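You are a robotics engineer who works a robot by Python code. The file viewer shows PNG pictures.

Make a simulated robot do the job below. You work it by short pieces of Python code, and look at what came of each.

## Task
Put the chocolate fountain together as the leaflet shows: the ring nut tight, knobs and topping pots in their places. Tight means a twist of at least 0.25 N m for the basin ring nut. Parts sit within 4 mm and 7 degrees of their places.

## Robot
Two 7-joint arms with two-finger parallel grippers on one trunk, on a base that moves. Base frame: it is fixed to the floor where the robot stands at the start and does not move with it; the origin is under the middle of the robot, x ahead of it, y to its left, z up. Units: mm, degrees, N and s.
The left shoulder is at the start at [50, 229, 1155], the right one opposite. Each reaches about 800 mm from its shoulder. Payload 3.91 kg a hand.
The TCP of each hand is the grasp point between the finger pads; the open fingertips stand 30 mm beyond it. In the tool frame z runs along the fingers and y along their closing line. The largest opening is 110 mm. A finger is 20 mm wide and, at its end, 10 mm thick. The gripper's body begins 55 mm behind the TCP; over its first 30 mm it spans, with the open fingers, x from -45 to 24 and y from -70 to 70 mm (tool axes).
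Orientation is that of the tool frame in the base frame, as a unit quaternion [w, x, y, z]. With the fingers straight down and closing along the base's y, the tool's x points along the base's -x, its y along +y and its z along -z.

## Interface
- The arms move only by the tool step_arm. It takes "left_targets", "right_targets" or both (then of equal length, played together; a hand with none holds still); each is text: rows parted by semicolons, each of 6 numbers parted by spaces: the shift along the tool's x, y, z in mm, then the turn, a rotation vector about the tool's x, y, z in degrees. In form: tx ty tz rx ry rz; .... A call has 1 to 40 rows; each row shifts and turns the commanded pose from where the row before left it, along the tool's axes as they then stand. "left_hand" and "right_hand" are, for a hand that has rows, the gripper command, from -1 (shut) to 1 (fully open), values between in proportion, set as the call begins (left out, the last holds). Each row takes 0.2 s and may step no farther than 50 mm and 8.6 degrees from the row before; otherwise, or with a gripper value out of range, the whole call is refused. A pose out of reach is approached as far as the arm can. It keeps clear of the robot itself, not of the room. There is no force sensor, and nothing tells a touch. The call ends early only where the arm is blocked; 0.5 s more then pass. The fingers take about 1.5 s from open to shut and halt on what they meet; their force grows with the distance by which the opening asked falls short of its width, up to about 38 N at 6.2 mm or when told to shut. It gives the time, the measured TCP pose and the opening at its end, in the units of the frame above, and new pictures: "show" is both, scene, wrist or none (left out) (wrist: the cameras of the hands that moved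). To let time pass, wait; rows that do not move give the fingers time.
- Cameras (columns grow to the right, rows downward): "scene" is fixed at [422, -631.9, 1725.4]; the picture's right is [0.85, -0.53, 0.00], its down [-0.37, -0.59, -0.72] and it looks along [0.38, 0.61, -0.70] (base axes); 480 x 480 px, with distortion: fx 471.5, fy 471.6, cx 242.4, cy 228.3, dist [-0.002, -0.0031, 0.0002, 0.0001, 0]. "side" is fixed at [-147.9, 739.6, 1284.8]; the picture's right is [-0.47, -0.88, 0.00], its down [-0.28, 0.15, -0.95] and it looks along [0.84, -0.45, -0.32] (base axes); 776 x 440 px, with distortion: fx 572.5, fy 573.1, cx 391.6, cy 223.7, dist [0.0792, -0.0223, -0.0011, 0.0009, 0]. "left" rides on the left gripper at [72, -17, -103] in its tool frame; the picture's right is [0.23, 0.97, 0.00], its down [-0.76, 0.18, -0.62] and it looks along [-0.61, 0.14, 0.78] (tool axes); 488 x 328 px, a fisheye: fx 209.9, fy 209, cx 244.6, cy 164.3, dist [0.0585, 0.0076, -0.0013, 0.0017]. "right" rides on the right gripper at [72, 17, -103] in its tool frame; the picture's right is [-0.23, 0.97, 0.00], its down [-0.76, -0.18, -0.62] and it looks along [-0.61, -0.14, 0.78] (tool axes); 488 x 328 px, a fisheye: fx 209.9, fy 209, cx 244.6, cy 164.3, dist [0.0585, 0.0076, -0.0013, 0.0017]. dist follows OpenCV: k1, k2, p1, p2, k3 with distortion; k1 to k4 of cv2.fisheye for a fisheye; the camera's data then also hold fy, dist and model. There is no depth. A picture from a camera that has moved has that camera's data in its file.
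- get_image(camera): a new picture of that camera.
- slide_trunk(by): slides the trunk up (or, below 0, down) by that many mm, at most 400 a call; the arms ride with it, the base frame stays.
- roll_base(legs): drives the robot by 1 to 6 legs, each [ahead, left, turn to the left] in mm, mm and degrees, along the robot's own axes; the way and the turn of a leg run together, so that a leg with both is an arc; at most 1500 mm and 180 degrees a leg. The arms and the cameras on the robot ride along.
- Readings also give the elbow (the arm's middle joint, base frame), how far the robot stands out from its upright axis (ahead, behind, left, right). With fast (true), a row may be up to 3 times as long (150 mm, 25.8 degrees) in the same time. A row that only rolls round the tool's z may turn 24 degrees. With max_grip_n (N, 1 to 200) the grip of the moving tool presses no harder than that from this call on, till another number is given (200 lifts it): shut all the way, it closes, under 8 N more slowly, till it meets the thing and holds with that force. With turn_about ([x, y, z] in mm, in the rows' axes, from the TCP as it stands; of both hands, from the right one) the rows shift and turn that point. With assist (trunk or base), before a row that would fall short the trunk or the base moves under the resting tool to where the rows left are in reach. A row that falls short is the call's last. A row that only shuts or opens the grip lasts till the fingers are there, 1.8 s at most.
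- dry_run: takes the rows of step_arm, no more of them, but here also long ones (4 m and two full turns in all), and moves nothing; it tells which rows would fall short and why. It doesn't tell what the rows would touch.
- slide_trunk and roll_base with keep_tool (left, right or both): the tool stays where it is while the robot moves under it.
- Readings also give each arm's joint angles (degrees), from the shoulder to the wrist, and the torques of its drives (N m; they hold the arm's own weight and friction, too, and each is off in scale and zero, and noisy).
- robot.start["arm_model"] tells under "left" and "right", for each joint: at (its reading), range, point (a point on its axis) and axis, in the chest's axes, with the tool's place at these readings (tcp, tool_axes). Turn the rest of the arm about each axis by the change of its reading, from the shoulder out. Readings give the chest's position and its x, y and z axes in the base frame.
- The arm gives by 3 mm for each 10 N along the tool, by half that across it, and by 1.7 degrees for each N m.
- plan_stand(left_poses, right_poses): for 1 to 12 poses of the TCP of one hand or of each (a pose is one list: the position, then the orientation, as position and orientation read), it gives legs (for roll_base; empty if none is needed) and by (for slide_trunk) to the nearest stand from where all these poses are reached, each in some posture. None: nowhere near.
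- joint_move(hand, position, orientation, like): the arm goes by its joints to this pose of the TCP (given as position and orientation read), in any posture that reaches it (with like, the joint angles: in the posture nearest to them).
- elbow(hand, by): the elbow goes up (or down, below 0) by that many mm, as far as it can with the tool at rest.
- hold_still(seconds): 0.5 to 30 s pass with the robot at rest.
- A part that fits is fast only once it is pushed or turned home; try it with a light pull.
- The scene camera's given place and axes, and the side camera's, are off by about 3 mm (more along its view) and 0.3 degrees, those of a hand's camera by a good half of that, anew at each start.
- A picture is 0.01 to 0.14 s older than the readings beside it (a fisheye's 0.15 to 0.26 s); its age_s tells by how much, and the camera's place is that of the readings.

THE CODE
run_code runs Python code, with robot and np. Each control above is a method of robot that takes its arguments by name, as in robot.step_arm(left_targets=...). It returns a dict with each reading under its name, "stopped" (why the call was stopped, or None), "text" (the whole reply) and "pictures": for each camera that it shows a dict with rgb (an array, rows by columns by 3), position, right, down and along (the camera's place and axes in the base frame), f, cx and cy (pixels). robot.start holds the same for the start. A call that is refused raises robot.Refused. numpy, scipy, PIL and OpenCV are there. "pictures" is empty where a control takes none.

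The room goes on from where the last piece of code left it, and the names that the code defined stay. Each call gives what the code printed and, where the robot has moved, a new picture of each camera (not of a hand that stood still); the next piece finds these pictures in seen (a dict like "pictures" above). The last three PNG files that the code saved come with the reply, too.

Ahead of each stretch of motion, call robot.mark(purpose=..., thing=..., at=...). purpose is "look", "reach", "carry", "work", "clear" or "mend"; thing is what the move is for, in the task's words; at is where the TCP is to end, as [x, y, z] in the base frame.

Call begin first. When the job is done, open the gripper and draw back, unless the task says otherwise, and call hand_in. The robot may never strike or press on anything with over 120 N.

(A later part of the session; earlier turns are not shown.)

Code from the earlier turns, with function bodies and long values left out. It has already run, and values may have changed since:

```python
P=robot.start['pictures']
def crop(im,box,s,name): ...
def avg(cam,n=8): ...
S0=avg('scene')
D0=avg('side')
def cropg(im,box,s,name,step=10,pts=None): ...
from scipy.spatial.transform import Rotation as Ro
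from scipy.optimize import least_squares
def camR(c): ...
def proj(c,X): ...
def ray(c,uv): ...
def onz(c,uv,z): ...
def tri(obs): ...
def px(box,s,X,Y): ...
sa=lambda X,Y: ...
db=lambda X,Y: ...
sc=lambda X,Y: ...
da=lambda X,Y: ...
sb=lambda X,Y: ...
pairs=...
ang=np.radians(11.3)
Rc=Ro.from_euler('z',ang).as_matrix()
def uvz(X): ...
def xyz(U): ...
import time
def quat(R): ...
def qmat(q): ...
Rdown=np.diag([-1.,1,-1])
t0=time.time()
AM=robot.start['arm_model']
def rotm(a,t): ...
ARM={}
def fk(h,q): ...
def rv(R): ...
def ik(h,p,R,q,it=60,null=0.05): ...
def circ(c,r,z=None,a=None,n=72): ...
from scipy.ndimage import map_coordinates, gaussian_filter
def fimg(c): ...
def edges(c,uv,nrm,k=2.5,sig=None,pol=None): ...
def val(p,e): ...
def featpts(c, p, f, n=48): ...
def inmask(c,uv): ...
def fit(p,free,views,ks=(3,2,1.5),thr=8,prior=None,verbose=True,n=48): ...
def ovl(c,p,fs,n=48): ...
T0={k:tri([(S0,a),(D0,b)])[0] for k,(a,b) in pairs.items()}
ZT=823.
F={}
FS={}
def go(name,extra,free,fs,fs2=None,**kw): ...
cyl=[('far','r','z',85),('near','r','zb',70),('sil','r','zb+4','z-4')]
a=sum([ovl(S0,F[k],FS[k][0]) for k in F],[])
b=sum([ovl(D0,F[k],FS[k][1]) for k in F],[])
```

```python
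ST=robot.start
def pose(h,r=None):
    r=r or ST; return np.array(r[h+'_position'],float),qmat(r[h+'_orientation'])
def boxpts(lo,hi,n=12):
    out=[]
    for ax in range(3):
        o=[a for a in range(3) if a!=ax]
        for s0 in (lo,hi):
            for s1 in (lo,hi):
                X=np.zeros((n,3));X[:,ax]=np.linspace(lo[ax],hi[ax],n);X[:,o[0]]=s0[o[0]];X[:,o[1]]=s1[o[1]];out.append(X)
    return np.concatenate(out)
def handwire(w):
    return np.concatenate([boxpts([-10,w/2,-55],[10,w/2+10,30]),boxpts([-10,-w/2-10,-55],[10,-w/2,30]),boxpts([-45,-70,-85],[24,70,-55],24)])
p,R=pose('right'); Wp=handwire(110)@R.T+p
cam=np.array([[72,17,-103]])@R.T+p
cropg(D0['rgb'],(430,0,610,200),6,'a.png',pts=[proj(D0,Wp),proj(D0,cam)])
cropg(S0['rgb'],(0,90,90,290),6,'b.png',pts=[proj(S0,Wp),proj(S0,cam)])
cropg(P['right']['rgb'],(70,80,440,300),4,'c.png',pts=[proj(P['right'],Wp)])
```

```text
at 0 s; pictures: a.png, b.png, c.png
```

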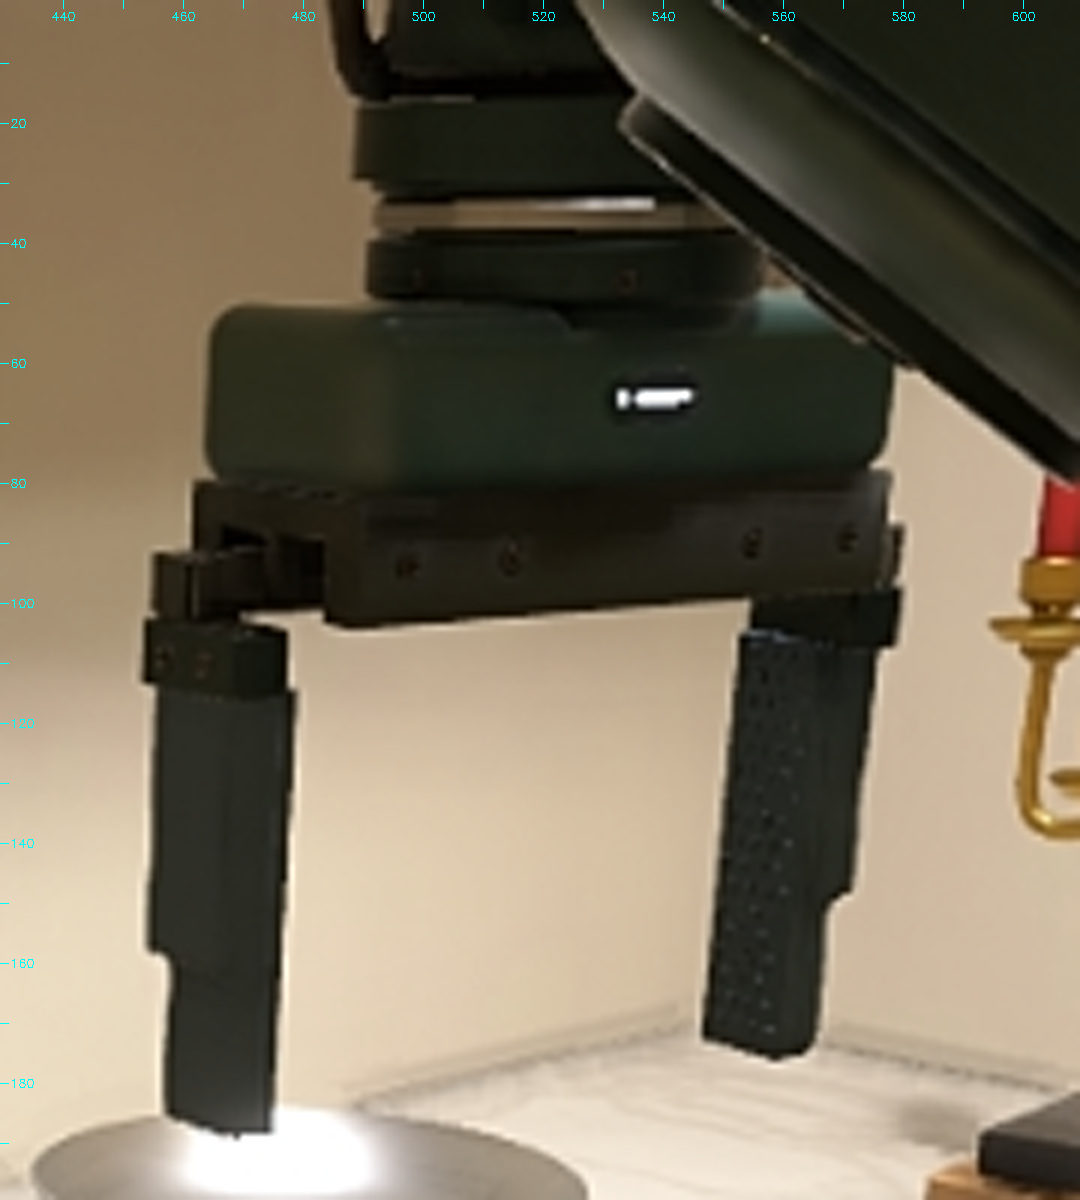

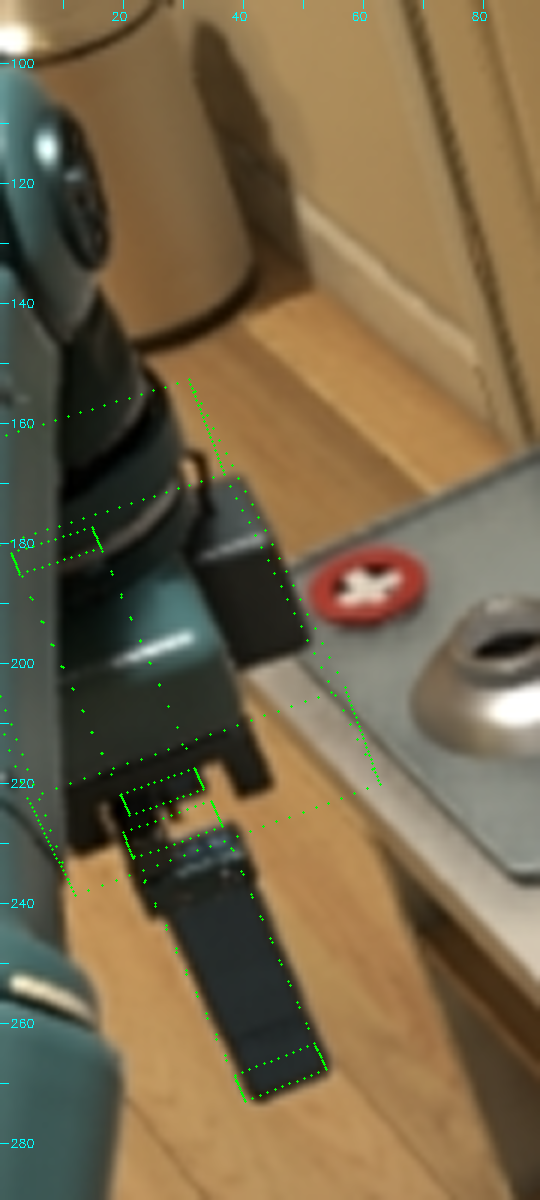

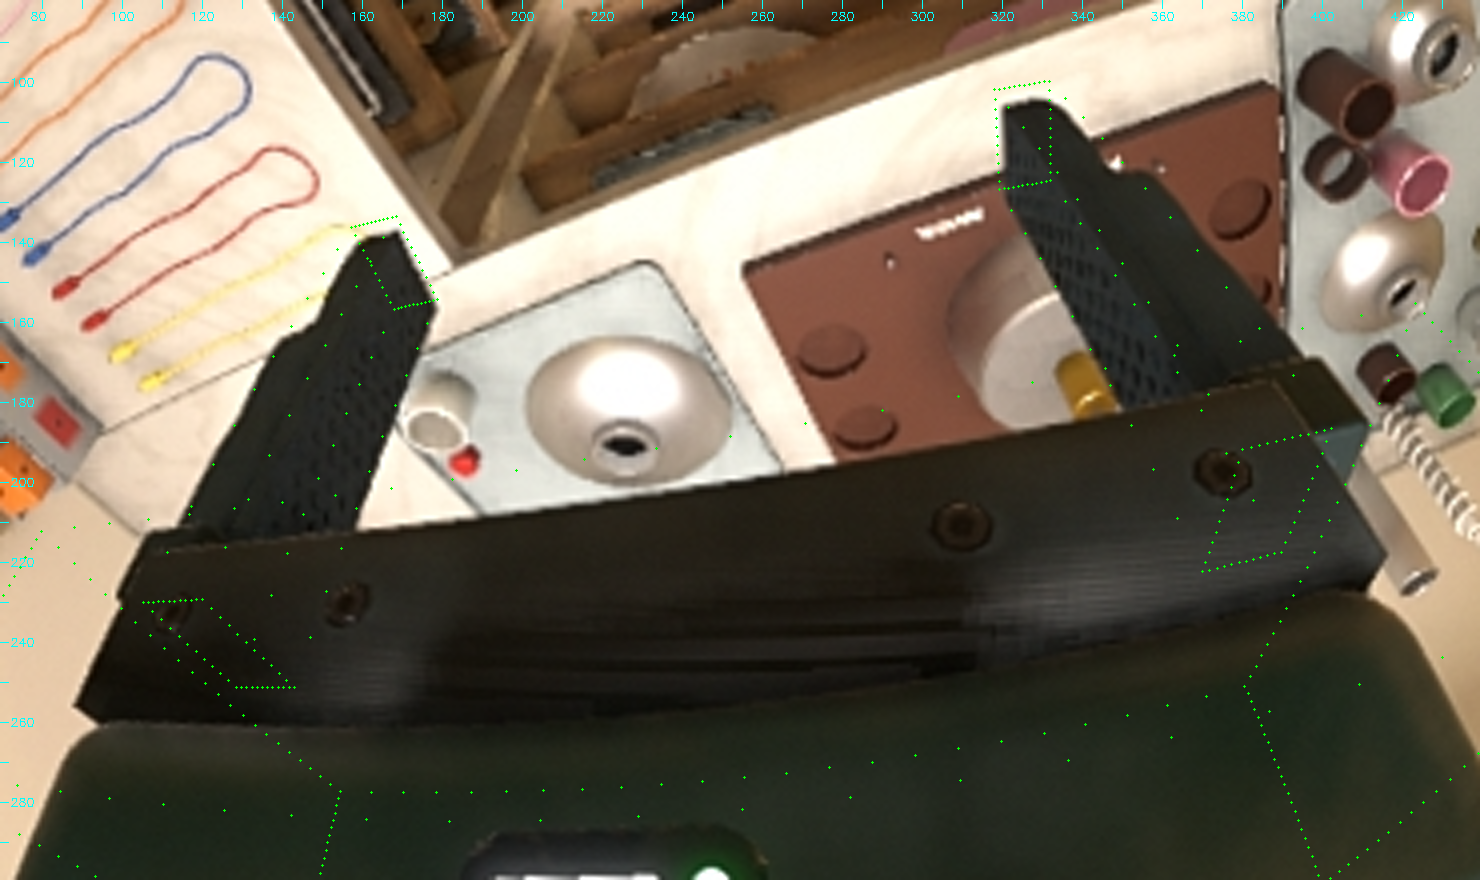

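```python
print('bracket',uvz(tri([(S0,(431,39)),(D0,(412,2))])[0]),'cand base',tri([(S0,(459,448)),(D0,(627,186))]),uvz(tri([(S0,(459,448)),(D0,(627,186))])[0]))
for s_,d_ in [((420,357),(604,104)),((420,357),(617,129)),((420,357),(655,113))]:
    X,e=tri([(S0,s_),(D0,d_)]);print('cup',uvz(X),e)
def Rtool(psi,th,far=True):
    a=np.radians(psi)+ang;t=np.radians(th)
    z=np.array([np.sin(t)*np.cos(a),np.sin(t)*np.sin(a),-np.cos(t)]);x=np.array([np.cos(t)*np.cos(a),np.cos(t)*np.sin(a),np.sin(t)])
    if not far:x=-x
    return np.stack([x,np.cross(z,x),z],1)
def boxsurf(lo,hi,st=6):
    g=[np.linspace(lo[i],hi[i],max(2,int(np.ceil((hi[i]-lo[i])/st))+1)) for i in range(3)]
    X=np.stack(np.meshgrid(*g,indexing='ij'),-1).reshape(-1,3)
    return X[((X==np.array(lo))|(X==np.array(hi))).any(1)]
def handpts(h,w):
    fin=np.concatenate([boxsurf([-10,w/2,8],[10,w/2+10,30],5),boxsurf([-10,w/2,-55],[10,w/2+15,8],7)])
    fin=np.concatenate([fin,fin*[1,-1,1]])
    cy=17 if h=='right' else -17
    body=np.concatenate([boxsurf([-24,-max(63,w/2+16),-108],[24,max(63,w/2+16),-55],9),boxsurf([-45,-35,-110],[-24,35,-68],9),boxsurf([24,cy-20,-122],[88,cy+20,-88],9)]+[circ([0,0,z],45,n=16) for z in range(-240,-105,20)])
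    return fin,body
OB={}
def setob(n,uv,prof): OB[n]=(np.array(xyz([uv[0],uv[1],0])[:2]),prof)
def cylp(r,z0,z1): return [(r,z0,z1)]
def tierp(R,z0,H): return [(25.5,z0,z0+H)]+[(25.5+(R-25.5)*f,z0,z0+(H-13)*(1-(f-.12)**1.6*1.05)) for f in (.25,.5,.75,1.)]
UV=dict(yellow=(874.6,456.3),pink=(750.6,324.5),white=(663.4,-446.3),green=(1048.3,414),spL=(662,262.6),spM=(984.8,336.7),spS=(733.8,267.4),nut=(777.5,468.9),red=(730.5,-472.9),black=(832,-480.3),blue=(979.6,261.3),tube=(1042,272.7),gasket=(637.5,462.5),tierS=(658.4,352.4),tierM=(871,329.3),tierL=(747.1,-320.5),basin=(985.9,-362.9),post=(767,17),crown=(959.6,451.4),auger=(1041.2,346.9),hG=(827,179.2),hP=(737.2,179),hY=(737.2,-144.8),hW=(827,-144.7),pinH=(671.3,115.1),pinM=(671.3,-80.9))
PROF=dict(yellow=cylp(25,824,869),pink=cylp(25,824,869),white=cylp(25,824,869),green=cylp(25,824,869),spL=cylp(23.5,824,878),spM=cylp(23.5,824,861),spS=cylp(23.5,824,846),nut=cylp(27.5,824,837),red=cylp(12.5,824,840),black=cylp(12.5,824,840),blue=cylp(19.3,824,834),tube=cylp(19.5,824,1021),gasket=cylp(28,824,835),tierS=tierp(52,824,36),tierM=tierp(68,824,40),tierL=tierp(86,824,43),basin=cylp(122,824,868),post=[(73,840,905),(15,905,945),(5,945,966)],crown=cylp(27.5,824,869),auger=cylp(15,824,1020))
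for k in PROF: setob(k,UV[k],PROF[k])
setob('candel',(830,-715),[(75,820,900),(35,900,1000),(140,980,1260)])
def sdbox(U,lo,hi):
    d=np.maximum(np.array(lo)-U,U-np.array(hi)); return np.linalg.norm(np.maximum(d,0),axis=1)+np.minimum(d.max(1),0)
def dists(X,skip=()):
    o={}
    for n,(c,prof) in OB.items():
        if n in skip: continue
        r=np.hypot(X[:,0]-c[0],X[:,1]-c[1]); best=1e9
        for (R_,z0,z1) in prof:
            a=r-R_; b=np.maximum(z0-X[:,2],X[:,2]-z1)
            best=np.minimum(best,np.hypot(np.maximum(a,0),np.maximum(b,0))+np.minimum(np.maximum(a,b),0))
        o[n]=best
    U=X@Rc
    if 'tray' not in skip: o['tray']=np.minimum(sdbox(U,[565,-1200,0],[1200,515,824]),sdbox(U,[-400,-1000,0],[565,-375,825]))
    if 'board' not in skip: o['board']=sdbox(U,[647,-181,820],[888,214,840])
    o['wall']=1145-U[:,0]
    nl=np.array([-257.5,0,149.])/297.5
    dl=(U-np.array([984,0,827.5]))@nl
    o['leaflet']=np.maximum(np.maximum(dl,np.maximum(U[:,1]-225,-194-U[:,1])),U[:,2]-1088)
    o['shelf']=sdbox(U,[900,-1200,1330],[1200,-150,1500])
    return o
def clear(h,p,R,w,own=None,skip=(),ps=None):
    fin,body=handpts(h,w)
    a=dists(fin@R.T+p,tuple(skip)+(own,'tray','board')); b=dists(body@R.T+p,skip)
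    out=[(float(v.min()),'fin-'+k) for k,v in a.items()]+[(float(v.min()),'body-'+k) for k,v in b.items()]
    if ps is not None:
        L=np.concatenate([np.linspace(ps[1],ps[3],8),np.linspace(ps[3],ps[5],8)])
        out+=[(float(v.min()-55),'arm-'+k) for k,v in dists(L,skip).items()]
    return min(out)
def graspT(uv,z,psi,th,off=(0,0,20)):
    R=Rtool(psi,th); return xyz([uv[0],uv[1],z])-R@np.array(off,float),R
def chest(u,v,hd,z): return xyz([u,v,z]),Ro.from_euler('z',np.radians(hd)+ang).as_matrix()
SEED={'left':np.radians([60,50,-50,60,-110,60,0]),'right':np.radians([60,50,-50,60,-110,60,0])}
def solve(h,ch,p,R,q=None):
    c,Rh=ch; q,e,er,ps=ik(h,Rh.T@(p-c),Rh.T@R,SEED[h] if q is None else q,it=40)
    return q,e,er,ps@Rh.T+c
def wristd(h,ch,p,R):
    c,Rh=ch; return np.linalg.norm(p-190*R[:,2]-(c+Rh@np.array([50,229 if h=='left' else -229,0])))
jobs=[('left','pink',855,0,62,[0,20,35]),('left','yellow',855,0,62,[0,20,35,50]),('left','green',855,0,62,[30,40,50,60]),('left','gasket',838,0,68,[0]),('left','nut',835,0,68,[0]),('left','auger',930,0,50,[55]),('left','tube',930,0,55,[55,65]),('left','spL',862,0,60,[55]),('right','spL',862,0,60,[55]),('left','spM',848,0,60,[55]),('left','tierM',858,0,64,[55]),('left','spS',840,0,60,[55]),('right','spS',840,0,60,[55]),('left','tierS',854,0,64,[55]),('left','blue',836,0,52,[0,20,35]),('left','crown',850,0,66,[20,35,55]),('right','white',855,0,62,[0,20]),('right','red',835,0,40,[0,20]),('right','black',835,0,40,[0,20,30]),('right','tierL',861,0,64,[55])]
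order=['white','red','black','pink','yellow','green','gasket','basin','nut','auger','tube','spL','tierL','spM','tierM','spS','tierS','blue','crown']
CL={}
for h,n,z,_,w,ths in jobs:
    gone=order[:order.index(n)]
    for th in ths:
        row=[]
        for psi in range(-75,76,15):
            p,R=graspT(UV[n],z,psi,th); c=clear(h,p,R,w,own=n,skip=gone); CL[h,n,th,psi]=(c,p,R); row.append(round(c[0]))
        print(h,n,th,row)
```

```text
bracket [1181.1 -284.8 1348.6] cand base (array([ 910.7, -559.2,  875.4]), [array([-0.3,  1. ]), array([-0.5, -0.3])]) [ 783.5 -726.8  875.4]
cup [ 775.2 -599.  1088.7] [array([  4.6, -19. ]), array([9.8, 7.5])]
cup [ 767.5 -607.4 1046.9] [array([-0.4,  1.5]), array([-0.8, -0.6])]
cup [ 704.6 -622.8 1103.3] [array([-4.7, 14.8]), array([-7.5, -5.8])]
left pink 0 [16, 8, -1, -1, -1, -1, 0, 10, 15, 13, 14]
left pink 20 [15, 6, 1, -1, -4, -4, 2, 12, 15, 12, 13]
left pink 35 [15, 8, 2, -2, -5, -2, 3, 11, 17, 12, 12]
left yellow 0 [11, 17, 27, 25, 24, 25, 24, 26, 22, 14, 11]
left yellow 20 [13, 18, 26, 27, 26, 23, 23, 27, 22, 16, 12]
left yellow 35 [14, 17, 25, 29, 24, 22, 24, 28, 21, 15, 13]
left yellow 50 [14, 17, 24, 28, 23, 22, 25, 29, 21, 14, 13]
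left green 30 [20, 26, 16, 10, 7, -5, -14, -14, -12, -14, -13]
left green 40 [16, 20, 16, 10, 8, 6, -9, -13, -13, -14, -17]
left green 50 [11, 9, 8, 8, 8, 6, 2, -13, -13, -14, -14]
left green 60 [3, 2, -9, -9, -9, -9, 2, -6, -13, -16, -18]
left gasket 0 [53, 44, 33, 23, 17, 15, 16, 15, 20, 28, 39]
left nut 0 [71, 68, 68, 68, 66, 58, 54, 54, 54, 56, 62]
left auger 55 [33, 31, 23, 18, 17, 15, 11, -8, -18, -17, -17]
left tube 55 [26, 21, 15, 8, 8, 10, 4, 0, -1, -7, -23]
left tube 65 [28, 22, 15, 10, 8, 10, 3, 0, -2, -9, -29]
left spL 55 [9, 14, 17, 15, 15, 13, 13, 16, 23, 17, 12]
right spL 55 [9, 14, 17, 15, 15, 13, 13, 16, 23, 17, 12]
left spM 55 [-7, -7, 1, 2, -2, -2, -2, -2, 7, 11, 2]
left tierM 55 [33, 46, 46, 46, 46, 35, 37, 37, 34, 34, 34]
left spS 55 [-6, -6, -6, -6, 2, 3, 14, 14, 14, 14, 14]
right spS 55 [-6, -6, -6, -6, 2, 3, 14, 14, 14, 14, 14]
left tierS 55 [44, 44, 44, 44, 44, 44, 44, 44, 44, 44, 43]
left blue 0 [12, -4, -5, -3, 3, 0, -1, -1, 0, 2, -2]
left blue 20 [24, 19, 13, 7, 2, 0, 0, 0, -2, 0, -4]
left blue 35 [24, 20, 14, 8, 3, 0, 0, -1, -3, -4, -7]
left crown 20 [48, 48, 48, 48, 48, 48, 48, 48, 48, 48, 48]
left crown 35 [44, 44, 44, 44, 44, 44, 44, 44, 44, 44, 44]
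left crown 55 [42, 40, 40, 40, 40, 40, 40, 40, 40, 40, 40]
right white 0 [25, 29, 28, 29, 29, 31, 36, 26, 20, 19, 19]
right white 20 [24, 30, 27, 28, 30, 32, 34, 25, 20, 19, 18]
right red 0 [34, 32, 26, 31, 36, 37, 36, 38, 42, 48, 54]
right red 20 [47, 40, 35, 33, 34, 36, 35, 36, 39, 34, 15]
right black 0 [3, 3, 12, 30, 33, 36, 33, 33, 40, 41, 44]
right black 20 [29, 31, 36, 37, 40, 37, 33, 20, -2, -20, -32]
right black 30 [20, 23, 37, 39, 40, 43, 33, 17, -15, -45, -64]
right tierL 55 [42, 42, 42, 42, 42, 42, 42, 42, 42, 42, 42]
at 0 s; pictures: none, as the robot has not moved
```

```python
setob('candel',(783,-727),[(80,820,900),(35,900,1000),(148,1000,1260)])
for v0,hd,zc in [(20,0,1030),(60,-10,1030),(60,-15,1030),(100,-15,1030),(40,-20,1030),(100,-20,1030),(150,-30,1030)]:
    ch=chest(288,v0,hd,zc); s=''
    best={}
    for (h,n,th,psi),(c,p,R) in CL.items():
        d=wristd(h,ch,p,R)
        if 280<d<595:
            sc_=min(c[0],20)-abs(psi)*.02-th*.01
            if sc_>best.get((h,n),(-99,))[0]: best[h,n]=(sc_,th,psi,round(c[0]),round(d))
    print(v0,hd,zc,{k[0][0]+k[1]:v[1:] for k,v in best.items()})
    print('   missing',set((j[0],j[1]) for j in jobs)-set(best))
    print('   hY',[round(wristd('left',ch,*graspT(UV['hY'],865,-50,t))) for t in (0,20,35)],'pinH',round(wristd('right',ch,*graspT(UV['pinH'],850,0,0))),'hW',round(wristd('right',ch,*graspT(UV['hW'],865,0,0))),'basin',round(wristd('right',ch,*graspT((870,-335),858,-15,35))))
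```

```text
20 0 1030 {'lpink': (35, 45, 17, 328), 'lyellow': (0, 0, 25, 576), 'lgreen': (50, -15, 8, 593), 'lgasket': (0, -30, 23, 368), 'lnut': (0, 0, 58, 492), 'lauger': (55, -30, 18, 584), 'ltube': (65, -45, 15, 591), 'lspL': (55, -60, 14, 292), 'rspL': (55, 45, 23, 407), 'lspM': (55, 60, 11, 567), 'ltierM': (55, 0, 35, 373), 'lspS': (55, 45, 14, 301), 'rspS': (55, 15, 14, 494), 'ltierS': (55, -45, 44, 305), 'lblue': (35, -60, 20, 593), 'lcrown': (20, 0, 48, 586), 'rwhite': (0, 0, 31, 404), 'rred': (0, 0, 37, 473), 'rblack': (0, 0, 36, 564), 'rtierL': (55, 15, 42, 293)}
   missing set()
   hY [563, 490, 441] pinH 466 hW 495 basin 426
60 -10 1030 {'lpink': (35, 45, 17, 291), 'lyellow': (0, 0, 25, 530), 'lgreen': (40, -30, 10, 591), 'lgasket': (0, -30, 23, 320), 'lnut': (0, 0, 58, 444), 'lauger': (55, -45, 23, 576), 'ltube': (65, -60, 22, 592), 'lspL': (55, 75, 12, 304), 'rspL': (55, 45, 23, 401), 'lspM': (55, 60, 11, 533), 'ltierM': (55, 0, 35, 330), 'lspS': (55, 60, 14, 321), 'rspS': (55, 15, 14, 485), 'ltierS': (55, -60, 44, 303), 'lblue': (35, -60, 20, 550), 'lcrown': (20, 0, 48, 540), 'rwhite': (0, 0, 31, 457), 'rred': (0, 0, 37, 526), 'rblack': (20, 0, 37, 555), 'rtierL': (55, 0, 42, 318)}
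   missing set()
   hY [556, 484, 434] pinH 474 hW 532 basin 474
60 -15 1030 {'lpink': (20, 45, 15, 305), 'lyellow': (0, 0, 25, 516), 'lgreen': (40, -30, 10, 577), 'lgasket': (0, -30, 23, 311), 'lnut': (0, 0, 58, 432), 'lauger': (55, -45, 23, 561), 'ltube': (55, -60, 21, 581), 'lspL': (55, 75, 12, 285), 'rspL': (55, 45, 23, 413), 'lspM': (55, 60, 11, 513), 'ltierM': (55, 0, 35, 314), 'lspS': (55, 60, 14, 302), 'rspS': (55, 15, 14, 497), 'ltierS': (55, -60, 44, 298), 'lblue': (35, -60, 20, 533), 'lcrown': (20, 0, 48, 525), 'rwhite': (0, 0, 31, 474), 'rred': (0, 0, 37, 543), 'rblack': (20, 0, 37, 572), 'rtierL': (55, 0, 42, 336)}
   missing set()
   hY [538, 465, 416] pinH 490 hW 553 basin 494
100 -15 1030 {'lpink': (20, 45, 15, 307), 'lyellow': (0, 0, 25, 503), 'lgreen': (40, -45, 16, 593), 'lgasket': (0, -30, 23, 287), 'lnut': (0, 0, 58, 415), 'lauger': (55, -45, 23, 548), 'ltube': (55, -60, 21, 572), 'lspL': (55, 75, 12, 310), 'rspL': (55, 45, 23, 384), 'lspM': (55, 60, 11, 521), 'ltierM': (55, 0, 35, 308), 'lspS': (55, 60, 14, 323), 'rspS': (55, 15, 14, 466), 'ltierS': (55, -75, 44, 308), 'lblue': (35, -60, 20, 527), 'lcrown': (20, 0, 48, 513), 'rwhite': (0, 0, 31, 498), 'rred': (0, 0, 37, 566), 'rblack': (20, 0, 37, 594), 'rtierL': (55, 0, 42, 355)}
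   missing set()
   hY [569, 497, 447] pinH 467 hW 552 basin 506
40 -20 1030 {'lpink': (20, 45, 15, 290), 'lyellow': (0, 0, 25, 511), 'lgreen': (30, -30, 10, 590), 'lgasket': (0, -30, 23, 318), 'lnut': (0, 0, 58, 431), 'lauger': (55, -45, 23, 557), 'ltube': (55, -60, 21, 573), 'lspL': (55, -75, 9, 283), 'rspL': (55, 45, 23, 440), 'lspM': (55, 60, 11, 492), 'ltierM': (55, 0, 35, 304), 'lspS': (55, 75, 14, 316), 'rspS': (55, 15, 14, 523), 'ltierS': (55, -60, 44, 313), 'lblue': (35, -60, 20, 522), 'lcrown': (20, 0, 48, 521), 'rwhite': (0, 0, 31, 481), 'rred': (0, 0, 37, 551), 'rblack': (20, 0, 37, 580), 'rtierL': (55, 0, 42, 347)}
   missing set()
   hY [504, 431, 381] pinH 517 hW 574 basin 509
100 -20 1030 {'lpink': (20, 45, 15, 288), 'lyellow': (0, 0, 25, 489), 'lgreen': (30, -45, 16, 592), 'lnut': (0, 0, 58, 403), 'lauger': (55, -45, 23, 535), 'ltube': (55, -60, 21, 557), 'lspL': (55, 75, 12, 291), 'rspL': (55, 45, 23, 397), 'lspM': (55, 60, 11, 502), 'ltierM': (55, 0, 35, 292), 'lspS': (55, 60, 14, 303), 'rspS': (55, 15, 14, 477), 'ltierS': (55, -75, 44, 303), 'lblue': (35, -60, 20, 511), 'lcrown': (20, 0, 48, 499), 'rwhite': (0, 0, 31, 515), 'rred': (0, 0, 37, 584), 'rblack': (30, 0, 43, 585), 'rtierL': (55, 0, 42, 373)}
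   missing {('left', 'gasket')}
   hY [551, 478, 429] pinH 484 hW 572 basin 526
150 -30 1030 {'lpink': (0, -75, 16, 307), 'lyellow': (0, 0, 25, 450), 'lgreen': (30, -60, 26, 579), 'lnut': (0, 0, 58, 363), 'lauger': (55, -45, 23, 496), 'ltube': (55, -60, 21, 520), 'lspL': (55, 75, 12, 288), 'rspL': (55, 45, 23, 391), 'lspM': (55, 60, 11, 477), 'ltierM': (55, -30, 46, 296), 'lspS': (55, 60, 14, 296), 'rspS': (55, 15, 14, 464), 'lblue': (35, -60, 20, 476), 'lcrown': (20, 0, 48, 460), 'rwhite': (0, 0, 31, 583), 'rred': (20, -15, 34, 585), 'rtierL': (55, 0, 42, 438)}
   missing {('left', 'gasket'), ('right', 'black'), ('left', 'tierS')}
   hY [553, 481, 433] pinH 493 hW 616 basin 584
at 0 s; pictures: none, as the robot has not moved
```

```python
CH=chest(288,60,-11.3,1045)
def swiv(h,ch,p,R,branch=1):
    # analytic-like scan over the elbow swivel; returns list of (margin,q,elbow)
    c,Rh=ch; pl=Rh.T@(p-c); Rl=Rh.T@R; A=ARM[h]; out=[]
    for s in [(60,20,-20,60,-150,60,0),(50,50,-50,60,-110,60,0),(80,60,-80,70,-70,70,0),(20,80,-20,90,-90,80,0),(0,110,20,100,-60,80,0)]:
        q,e,er,ps=ik(h,pl,Rl,np.radians(s),it=45)
        if e<1.5 and er<1 and q[5]>0:
            out.append((np.degrees(np.minimum(q-A['lim'][:,0],A['lim'][:,1]-q)).min(),np.degrees(q).round(),uvz(Rh@ps[3]+c).round()))
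    return max(out,key=lambda a:a[0]) if out else None
tests=[('left','pink',855,45,20),('left','pink',855,-75,0),('left','pink',960,45,20),('left','hP',863,0,20),('left','hP',863,30,20),('left','yellow',855,0,20),('left','hY',863,-45,20),('left','green',855,-35,42),('left','hG',863,-25,42),('left','gasket',838,-45,0),('left','gasket',838,60,0),('left','post',915,-30,0),('left','post',990,-30,0),('left','nut',835,0,0),('left','auger',930,-35,55),('left','auger',1130,-35,55),('left','post',1060,-40,55),('left','post',1280,-40,55),('left','post',1280,-70,55),('left','tube',930,-55,55),('right','spL',862,45,55),('right','post',1180,20,55),('right','post',965,20,55),('right','post',1180,45,55),('right','tierL',861,0,55),('left','spM',848,60,55),('left','spM',848,-30,45),('left','post',1180,-40,55),('left','post',1010,-40,55),('left','tierM',858,-30,55),('left','spS',840,60,55),('right','spS',840,40,55),('left','tierS',854,-60,55),('right','tierS',854,45,55),('left','blue',836,-50,30),('left','post',1160,-40,30),('left','crown',850,0,35),('left','post',1190,-40,35),('right','white',855,0,15),('right','hW',863,15,15),('right','red',835,0,15),('right','pinH',850,35,15),('right','black',835,0,20),('right','pinM',850,15,20)]
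for h,n,z,psi,th in tests:
    p,R=graspT(UV[n],z,psi,th); print(h,n,z,psi,th,swiv(h,CH,p,R))
```

```text
left pink 855 45 20 (np.float64(19.13538411487573), array([-33., 127.,  22., 125., -93.,  67., 114.]), array([ 548.,  489., 1197.]))
left pink 855 -75 0 (np.float64(23.05999083626762), array([-32., 124.,  19., 112., -68.,  65., -31.]), array([ 540.,  502., 1186.]))
left pink 960 45 20 (np.float64(18.351321314217085), array([-18., 129.,  25., 121., -77.,  77., 102.]), array([ 506.,  492., 1230.]))
left hP 863 0 20 (np.float64(15.153177762182771), array([  83.,   55.,  -79.,  129., -110.,   95.,   83.]), array([ 619.,  474., 1025.]))
left hP 863 30 20 (np.float64(19.94922179963272), array([ 103.,   47., -101.,  124., -101.,   93.,  118.]), array([ 641.,  440., 1092.]))
left yellow 855 0 20 (np.float64(40.414082651731455), array([  82.,   79.,  -79.,   90., -100.,   75.,   24.]), array([ 519.,  554., 1037.]))
left hY 863 -45 20 (np.float64(25.338978258117695), array([  92.,    2.,  -90.,   85., -103.,   77.,   50.]), array([ 685.,  207., 1057.]))
left green 855 -35 42 (np.float64(32.46188077410815), array([ 80.,  49., -71.,  34., -73.,  60., -48.]), array([ 636.,  451., 1012.]))
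left hG 863 -25 42 (np.float64(19.7942846224927), array([  77.,   65.,  -80.,  124., -128.,   63.,   52.]), array([ 578.,  514., 1014.]))
left gasket 838 -45 0 (np.float64(18.99162936428238), array([ 60., 111., -67., 125., -85.,  80., -18.]), array([ 365.,  581., 1097.]))
left gasket 838 60 0 (np.float64(18.958909190121933), array([ 61., 111., -68., 125., -85.,  81.,  87.]), array([ 365.,  581., 1095.]))
left post 915 -30 0 (np.float64(26.980287119245396), array([107.,  20., -99.,  87., -74.,  88.,  47.]), array([ 679.,  305., 1130.]))
left post 990 -30 0 (np.float64(21.980442725273118), array([116.,  18., -99.,  81., -65.,  93.,  43.]), array([ 663.,  298., 1176.]))
left nut 835 0 0 (np.float64(33.07049781374149), array([-24., 114.,   4.,  95., -69.,  68.,  18.]), array([ 506.,  539., 1153.]))
left auger 930 -35 55 (np.float64(59.032604207945376), array([ 78.,  58., -68.,  61., -75.,  47., -32.]), array([ 605.,  489., 1017.]))
left auger 1130 -35 55 (np.float64(40.40701396341041), array([106.,  47., -71.,  42., -80.,  70., -29.]), array([ 633.,  444., 1112.]))
left post 1060 -40 55 (np.float64(20.21309019624653), array([  92.,   39.,  -63.,  124., -118.,   81.,   54.]), array([ 665.,  402., 1061.]))
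left post 1280 -40 55 (np.float64(33.678094133578384), array([130.,  31., -73.,  90., -87.,  81.,  40.]), array([ 613.,  373., 1228.]))
left post 1280 -70 55 (np.float64(37.513048757254), array([121.,  33., -66.,  80., -68.,  77.,   4.]), array([ 634.,  382., 1192.]))
left tube 930 -55 55 (np.float64(43.28983403927035), array([ 81.,  46., -66.,  45., -64.,  61., -55.]), array([ 646.,  437., 1016.]))
right spL 862 45 55 (np.float64(11.898488557277465), array([  79.,  -11.,  -95.,  104., -152.,   65.,   71.]), array([ 597., -154.,  987.]))
right post 1180 20 55 (np.float64(42.416670705389905), array([123.,  21., -79.,  99., -99.,  73.,  56.]), array([ 516., -314., 1209.]))
right post 965 20 55 (np.float64(24.616775700416095), array([  85.,   23.,  -77.,  119., -138.,   77.,   66.]), array([ 559., -333., 1026.]))
right post 1180 45 55 (np.float64(48.93716179590047), array([113.,  26., -71.,  95., -84.,  64.,  22.]), array([ 525., -343., 1163.]))
right tierL 861 0 55 (np.float64(20.644418226890775), array([  19.,   55.,  -17.,  123., -141.,   62.,   29.]), array([ 317., -436.,  880.]))
left spM 848 60 55 (np.float64(24.491414873888107), array([  94.,   33., -113.,   67., -131.,   91.,  112.]), array([ 677.,  371., 1056.]))
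left spM 848 -30 45 (np.float64(64.89973536206853), array([ 73.,  65., -75.,  79., -91.,  44.,  -8.]), array([ 575.,  516., 1007.]))
left post 1180 -40 55 (np.float64(35.4378569468806), array([120.,  38., -75., 109., -96.,  75.,  50.]), array([ 631.,  403., 1180.]))
left post 1010 -40 55 (np.float64(16.37046677516289), array([  82.,   39.,  -62.,  128., -127.,   80.,   55.]), array([ 663.,  405., 1017.]))
left tierM 858 -30 55 (np.float64(31.92648978902475), array([  62.,   88.,  -73.,  112., -107.,   25.,   14.]), array([ 472.,  572., 1035.]))
left spS 840 60 55 (np.float64(3.8812172671535565), array([ 108.,   33., -127.,  124., -111.,  111.,  161.]), array([ 667.,  375., 1115.]))
right spS 840 40 55 (np.float64(9.783367307974776), array([  79.,  -13.,  -96.,   90., -151.,   58.,   70.]), array([ 595., -143.,  984.]))
left tierS 854 -60 55 (np.float64(16.196687618345848), array([ 60., 121., -88., 128., -25.,  35., -90.]), array([ 316.,  570., 1115.]))
right tierS 854 45 55 None
left blue 836 -50 30 (np.float64(50.90189366024551), array([ 81.,  50., -79.,  65., -84.,  64., -27.]), array([ 633.,  454., 1014.]))
left post 1160 -40 30 (np.float64(26.949838548384125), array([128.,  27., -85.,  88., -74.,  88.,  37.]), array([ 626.,  353., 1221.]))
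left crown 850 0 35 (np.float64(57.05673196085038), array([  79.,   72.,  -79.,   81., -107.,   57.,   24.]), array([ 550.,  535., 1026.]))
left post 1190 -40 35 (np.float64(27.647643012791825), array([129.,  28., -82.,  88., -76.,  87.,  37.]), array([ 621.,  357., 1226.]))
right white 855 0 15 (np.float64(35.855036613418605), array([ 82.,  79., -79., 101., -94.,  79.,  11.]), array([ 311., -484., 1038.]))
right hW 863 15 15 (np.float64(38.52674888519275), array([ 95.,  28., -93.,  83., -93.,  76.,  30.]), array([ 545., -353., 1067.]))
right red 835 0 15 (np.float64(38.81720185438327), array([ 84.,  67., -83.,  82., -94.,  76.,   4.]), array([ 376., -473., 1033.]))
right pinH 850 35 15 (np.float64(23.015019535024948), array([  93.,    0.,  -91.,  100., -100.,   80.,   55.]), array([ 600., -215., 1059.]))
right black 835 0 20 (np.float64(44.441809133695266), array([ 86.,  49., -84.,  55., -92.,  71.,  -6.]), array([ 463., -433., 1031.]))
right pinM 850 15 20 (np.float64(19.3087706002015), array([  84.,   36.,  -83.,  125., -110.,   86.,   62.]), array([ 517., -387., 1020.]))
at 0 s; pictures: none, as the robot has not moved
```

```python
from scipy.spatial.transform import Slerp
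CMD={};LOG=[]
def upd(r):
    global ST
    if 'left_position' in r: ST=r
    return r
def sync(h): CMD[h]=pose(h)
def show(r,hs=('left','right')):
    print('t',r.get('time_s'),'stopped',r.get('stopped'))
    for h in hs:
        p,R=pose(h,r); s=''
        if h in CMD: s='meas-cmd %s %s'%(np.round(p-CMD[h][0],1),np.round(np.degrees(rv(R@CMD[h][1].T)),2).tolist())
        print(' ',h,'uvz',uvz(p),'w',r[h+'_grip_width'],s,'q',np.round(r[h+'_joint angles']).astype(int).tolist(),'elb',uvz(r[h+'_elbow']).round())
def densepath(p0,R0,wps,blend=40):
    Ps=[np.array(p0,float)]+[np.array(w[0],float) for w in wps]; Rs=Ro.from_matrix([R0]+[w[1] for w in wps])
    n=len(Ps)-1; sl=Slerp(np.arange(n+1),Rs); L=[np.linalg.norm(Ps[i+1]-Ps[i]) for i in range(n)]
    bl=blend if hasattr(blend,'__len__') else [blend]*(n-1)
    fa=[0]*(n+1);fb=[0]*(n+1)
    for i in range(1,n):
        fa[i]=min(.5,bl[i-1]/max(L[i-1],1e-6)); fb[i]=min(.5,bl[i-1]/max(L[i],1e-6))
    PP=[];TT=[]
    for i in range(n):
        for t in np.linspace(fb[i],1-fa[i+1],40): PP.append(Ps[i]+(Ps[i+1]-Ps[i])*t);TT.append(i+t)
        if i<n-1:
            a=Ps[i+1]-(Ps[i+1]-Ps[i])*fa[i+1]; b=Ps[i+1]+(Ps[i+2]-Ps[i+1])*fb[i+1]
            for t in np.linspace(0,1,30)[1:-1]:
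                PP.append((1-t)**2*a+2*t*(1-t)*Ps[i+1]+t*t*b); TT.append((1-t)**2*(i+1-fa[i+1])+2*t*(1-t)*(i+1)+t*t*(i+1+fb[i+1]))
    return np.array(PP),np.clip(TT,0,n),sl
def plan(h,wps,v=44,w=7.8,blend=40,ramp=(1.5,2.5),N=None):
    p0,R0=CMD[h]; PP,TT,sl=densepath(p0,R0,wps,blend); RR=sl(TT)
    ds=np.maximum(np.linalg.norm(np.diff(PP,axis=0),axis=1)/v,np.degrees((RR[:-1].inv()*RR[1:]).magnitude())/w)+1e-9
    S=np.r_[0,np.cumsum(ds)]
    n=1
    while True:
        k=np.arange(n)+.5; sp=np.minimum(1,np.minimum(k/ramp[0],(n-k)/ramp[1]))
        if sp.sum()>=S[-1] and (N is None or n>=N): break
        n+=1
    s=np.cumsum(sp)/sp.sum()*S[-1]
    return [(np.array([np.interp(a,S,PP[:,j]) for j in range(3)]),sl(float(np.interp(a,S,TT))).as_matrix()) for a in s]
def torows(h,poses):
    p,R=CMD[h];rows=[]
    for q,Q in poses:
        rows.append(np.r_[R.T@(q-p),np.degrees(rv(R.T@Q))]);p,R=q,Q
    return rows
def txt(rows): return '; '.join(' '.join('%.3f'%a for a in r) for r in rows)
def gcmd(w): return float(np.clip(w/55-1,-1,1))
def dry(h,poses):
    r=robot.dry_run(**{h+'_targets':txt(torows(h,poses))}); return r['text']
def run(h,poses,w=None,force=None,other=None,ow=None,quiet=False):
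    o='left' if h=='right' else 'right'
    if other is not None:
        n=max(len(poses),len(other)); poses=poses+[poses[-1]]*(n-len(poses)); other=other+[other[-1]]*(n-len(other))
    for i in range(0,len(poses),40):
        kw={h+'_targets':txt(torows(h,poses[i:i+40]))}
        if w is not None: kw[h+'_hand']=gcmd(w)
        if force is not None: kw['max_grip_n']=force
        if other is not None:
            kw[o+'_targets']=txt(torows(o,other[i:i+40]))
            if ow is not None: kw[o+'_hand']=gcmd(ow)
        r=upd(robot.step_arm(**kw)); CMD[h]=poses[i:i+40][-1]
        if other is not None: CMD[o]=other[i:i+40][-1]
        LOG.append((h,CMD[h],r))
        if r['stopped'] or np.linalg.norm(pose(h)[0]-CMD[h][0])>8:
            print('!!!',r['text']); show(r); raise RuntimeError('stopped')
    if not quiet: show(r,(h,) if other is None else (h,o))
    return r
def grip(h,w,force=None): return run(h,[CMD[h]],w=w,force=force)
def mark(p,t,at): robot.mark(purpose=p,thing=t,at=[round(float(a),1) for a in at])
def pathclear(h,poses,w,own=None,skip=()):
    o=[clear(h,p,R,w,own=own,skip=skip) for p,R in poses]; i=int(np.argmin([a[0] for a in o])); return round(o[i][0],1),o[i][1],i
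BM=np.array([270.,115,-110])
p,R=graspT(UV['pink'],965,-75,15)
print(swiv('left',CH,p,R), [clear('left',*graspT(UV['pink'],z,-75,15),64,own='pink') for z in (965,900,855)])
mark('reach','pink topping pot',p)
r=upd(robot.joint_move(hand='left',position=[float(a) for a in p-BM],orientation=quat(R),like=[0,118,0,112,-65,70,-35])); print(r['text'])
```

```text
(np.float64(30.491884269663082), array([-11., 117.,  17., 108., -54.,  74., -42.]), array([ 481.,  535., 1182.])) [(89.60681036547388, 'fin-spL'), (43.61802155157538, 'fin-spL'), (15.194498536044199, 'fin-spS')]
time_s: 4.9
left_position: [399.4, 354.1, 1093.5]
left_orientation: [0.067, 0.842, -0.523, 0.111]
left_grip_width: 109.8
left_joint angles: [-9.9, 118.6, 14.0, 108.3, -52.3, 72.5, -42.9]
left_joint torques: [5.94, 9.07, 5.02, -2.55, 0.24, -0.26, 0.05]
left_elbow: [95.3, 500.8, 1301.3]
right_position: [415.3, -21.3, 1217.1]
right_orientation: [0.0, 0.0, 1.0, 0.0]
right_grip_width: 110.2
right_joint angles: [119.4, 14.2, -82.7, 80.8, -63.0, 107.7, -107.3]
right_joint torques: [14.1, 0.95, 5.42, -2.29, 0.15, 0.05, -0.21]
right_elbow: [315.4, -286.0, 1304.8]
trunk travel left (down, up): [-375.0, 128.0]
robot x, y, heading: [1.7, 0.4, -0.0]
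stands out: [468.0, 295.0, 570.0, 349.0]
chest position: [0.1, 0.9, 1153.4]
chest axes: [[1.0, 0.0, 0.0], [0.0, 1.0, -0.0001], [0.0, 0.0001, 1.0]]
at 5 s; pictures: scene, left, side
```

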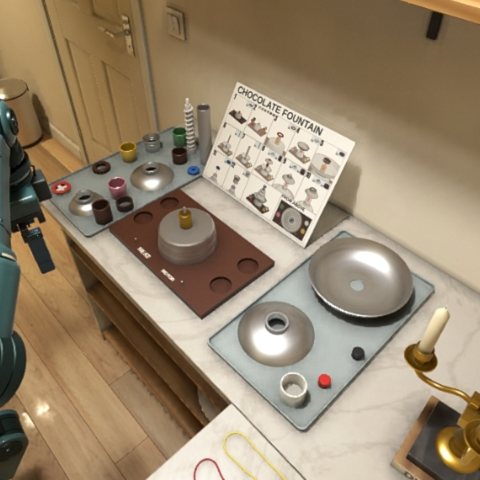

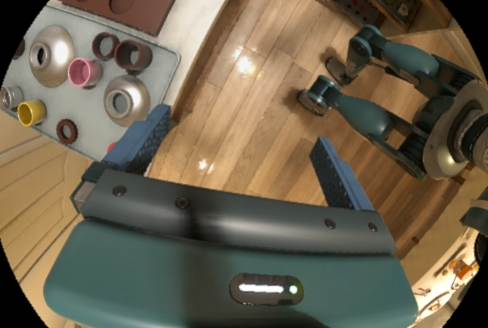

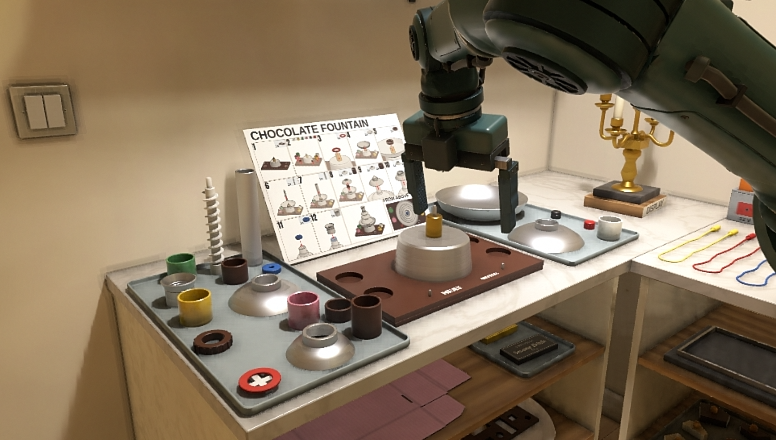

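```python
L1=avg('left',4)
cropg(L1['rgb'],(270,0,488,220),5,'a.png')
for p_ in [(299,100),(315,112),(327,63),(345,85)]: print(onz(L1,p_,0),onz(L1,p_,80))
print(L1['position'])
for name,pp in [('green',graspT(UV['green'],855,-35,42)),('tube',graspT(UV['tube'],930,-55,55))]:
    l=[float(a) for a in pp[0]]+quat(pp[1]); b=graspT(UV['black'],835,0,20); rr=[float(a) for a in b[0]]+quat(b[1])
    print(robot.plan_stand(left_poses=[l],right_poses=[rr])['text'])
```

```text
[ 53.2 182.4   0. ] [ 78.5 191.8  80. ]
[-73.9 168.3   0. ] [-40.3 178.7  80. ]
[ 73.1 -98.2   0. ] [ 97.  -70.3  80. ]
[-105.7  -87.4    0. ] [-70.  -60.2  80. ]
[ 435.6  325.4 1212.4]
legs: None
by: None
legs: [[300.0, 0.0, 0.0], [0.0, 0.0, -15.0]]
by: -100.0
at 5 s; pictures: scene, side, a.png
```

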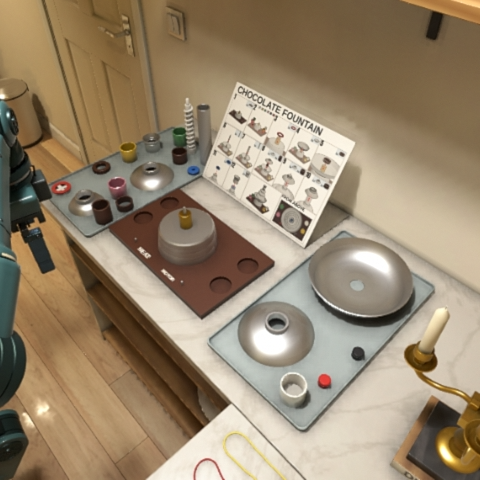

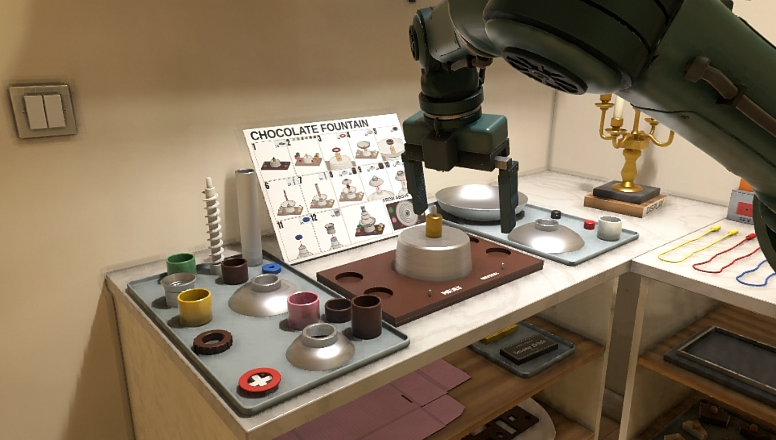

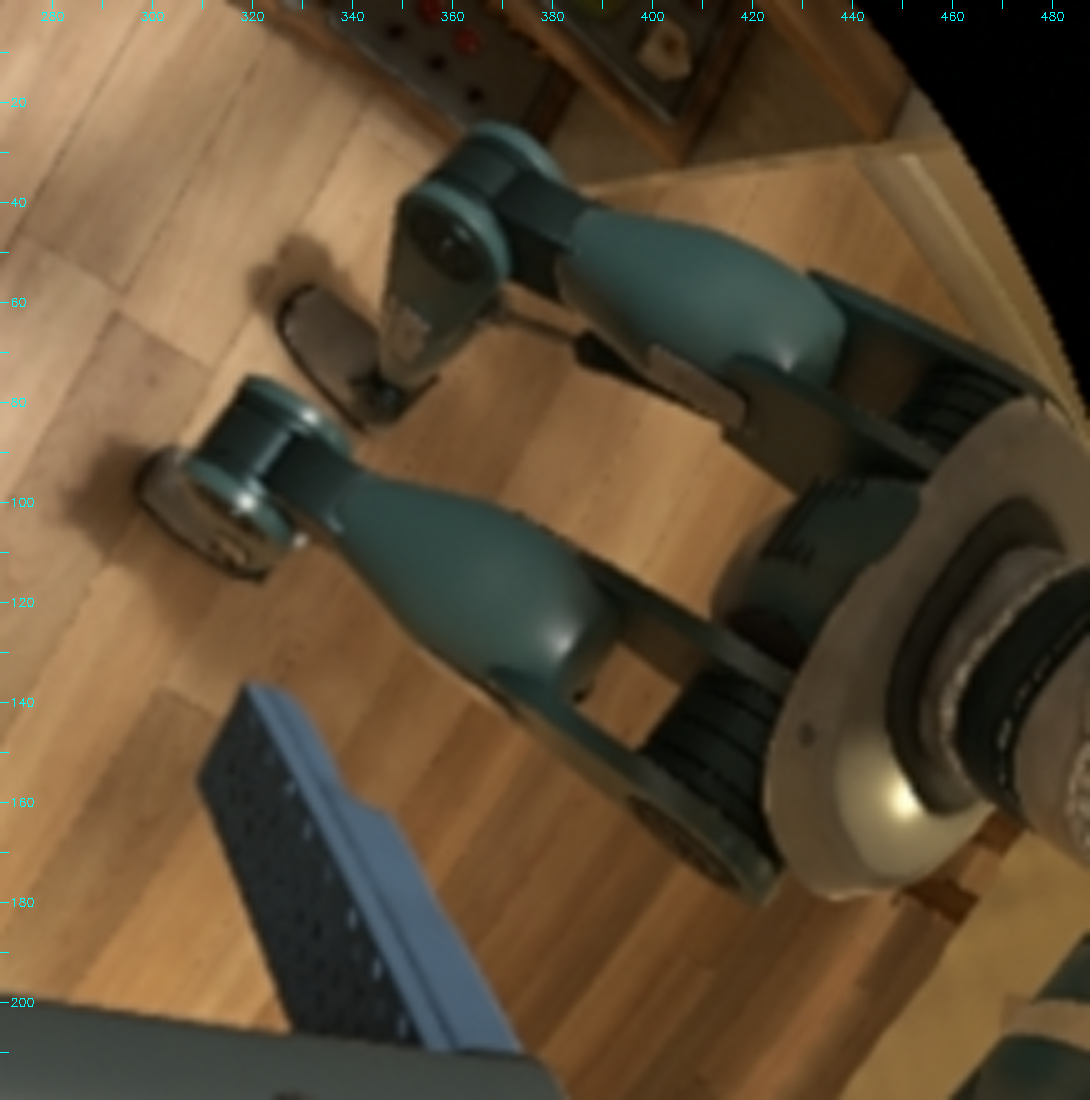

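```python
def ony(c,uv,y):
    v=ray(c,uv)[0]; return c['position']+v*(y-c['position'][1])/v[1]
for y in (-60,-80,-100): print('Rknee inner disc',ony(L1,(360,48),y),ony(L1,(351,41),y),'ankle',ony(L1,(346,78),y-40))
for y in (170,190): print('Lknee outer',ony(L1,(317,99),y),'hip',ony(L1,(407,168),y+20))
# shelf fronts, from the start picture of the right hand and the side camera
print(uvz(tri([(P['right'],(351,31)),(S0,(104,338))])[0]))
print(uvz(tri([(P['right'],(410,47)),(S0,(88,288))])[0]),uvz(tri([(P['right'],(378,38)),(S0,(98,318))])[0]))
def onu(c,uv,ax,val_):
    v=ray(c,uv)[0]@Rc;o=uvz(c['position']); return o+v*(val_-o[ax])/v[ax]
for px_ in [(410,47),(378,38),(351,31),(356,38)]: print(onu(P['right'],px_,1,495))
cropg(P['left']['rgb'],(100,50,340,150),5,'a.png')
```

```text
Rknee inner disc [166.2 -60.  497.7] [203.2 -60.  479.8] ankle [ -53.9 -100.    62. ]
Rknee inner disc [152.2 -80.  460.6] [191.2 -80.  441.8] ankle [ -76.9 -120.     7.9]
Rknee inner disc [ 138.2 -100.   423.5] [ 179.1 -100.   403.8] ankle [ -99.9 -140.   -46.2]
Lknee outer [112.5 170.  367.2] hip [-50.1 190.  807.7]
Lknee outer [154.1 190.  476. ] hip [ 21.6 210.  867.5]
[620.9 524.9 -31.4]
[690.8 674.4 232.3] [ 717.6  759.9 -164.2]
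[614.6 495.  576.3]
[614.3 495.  335.9]
[608.4 495.   37. ]
[646.9 495.   84.4]
at 5 s; pictures: a.png
```

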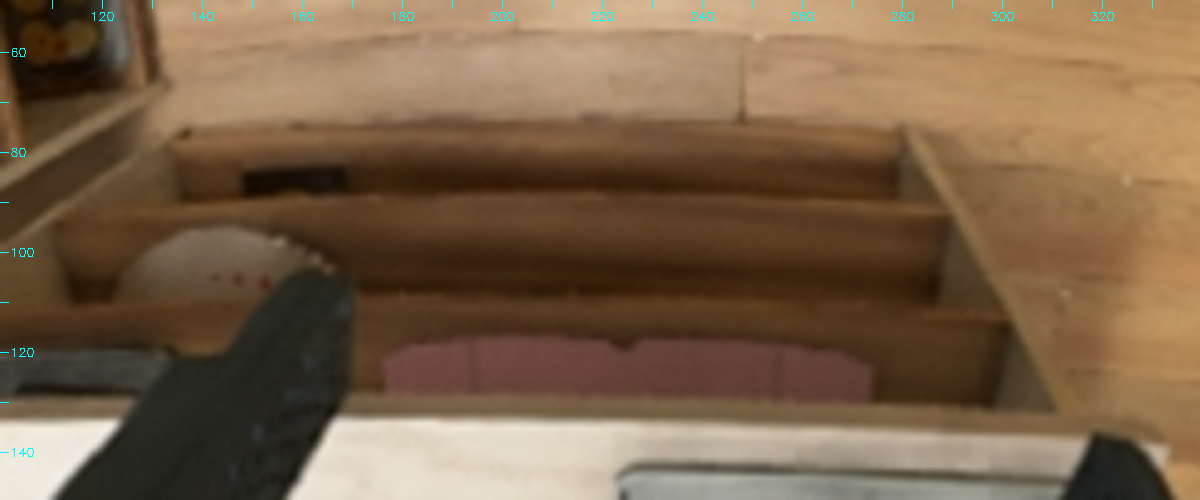

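```python
r=upd(robot.roll_base(legs=[[266,114,0]])); print(r['text'])
if not r['stopped']:
    r=upd(robot.slide_trunk(by=-100)); print(r['text'])
```

```text
time_s: 7.2
left_position: [665.1, 467.2, 1094.1]
left_orientation: [0.067, 0.842, -0.524, 0.111]
left_grip_width: 109.8
left_joint angles: [-9.8, 118.6, 13.9, 108.4, -52.2, 72.4, -42.9]
left_joint torques: [6.6, 8.22, 5.09, -2.79, 0.24, -0.16, -0.03]
left_elbow: [359.4, 611.2, 1301.5]
right_position: [680.2, 91.7, 1214.9]
right_orientation: [0.0, 0.0, 1.0, 0.0]
right_grip_width: 110.2
right_joint angles: [119.4, 14.2, -82.7, 80.8, -63.0, 107.7, -107.3]
right_joint torques: [14.05, 1.65, 5.42, -2.29, 0.16, 0.09, -0.25]
right_elbow: [574.9, -175.5, 1309.1]
trunk travel left (down, up): [-374.0, 129.0]
robot x, y, heading: [263.0, 109.8, -0.1]
stands out: [468.0, 295.0, 570.0, 349.0]
chest position: [265.6, 114.0, 1154.1]
chest axes: [[1.0, -0.0016, -0.0004], [0.0016, 1.0, -0.0001], [0.0004, 0.0001, 1.0]]
time_s: 9.0
left_position: [665.4, 467.9, 993.6]
left_orientation: [0.066, 0.842, -0.523, 0.112]
left_grip_width: 109.8
left_joint angles: [-9.7, 118.9, 13.9, 108.3, -52.0, 72.5, -42.9]
left_joint torques: [5.98, 8.09, 4.81, -2.49, 0.13, -0.27, -0.01]
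left_elbow: [362.1, 612.9, 1200.6]
right_position: [680.8, 91.8, 1116.4]
right_orientation: [0.0, 0.0, 1.0, 0.0]
right_grip_width: 110.2
right_joint angles: [119.6, 14.2, -82.8, 80.5, -62.8, 107.8, -107.4]
right_joint torques: [13.42, 1.32, 5.11, -2.02, 0.07, -0.02, -0.22]
right_elbow: [579.1, -170.9, 1204.6]
trunk travel left (down, up): [-274.0, 229.0]
robot x, y, heading: [263.4, 110.0, -0.1]
stands out: [468.0, 295.0, 570.0, 349.0]
chest position: [264.9, 113.4, 1053.6]
chest axes: [[1.0, -0.0016, 0.0001], [0.0016, 1.0, 0.0001], [-0.0001, -0.0001, 1.0]]
at 9 s; pictures: scene, right, left, side
```

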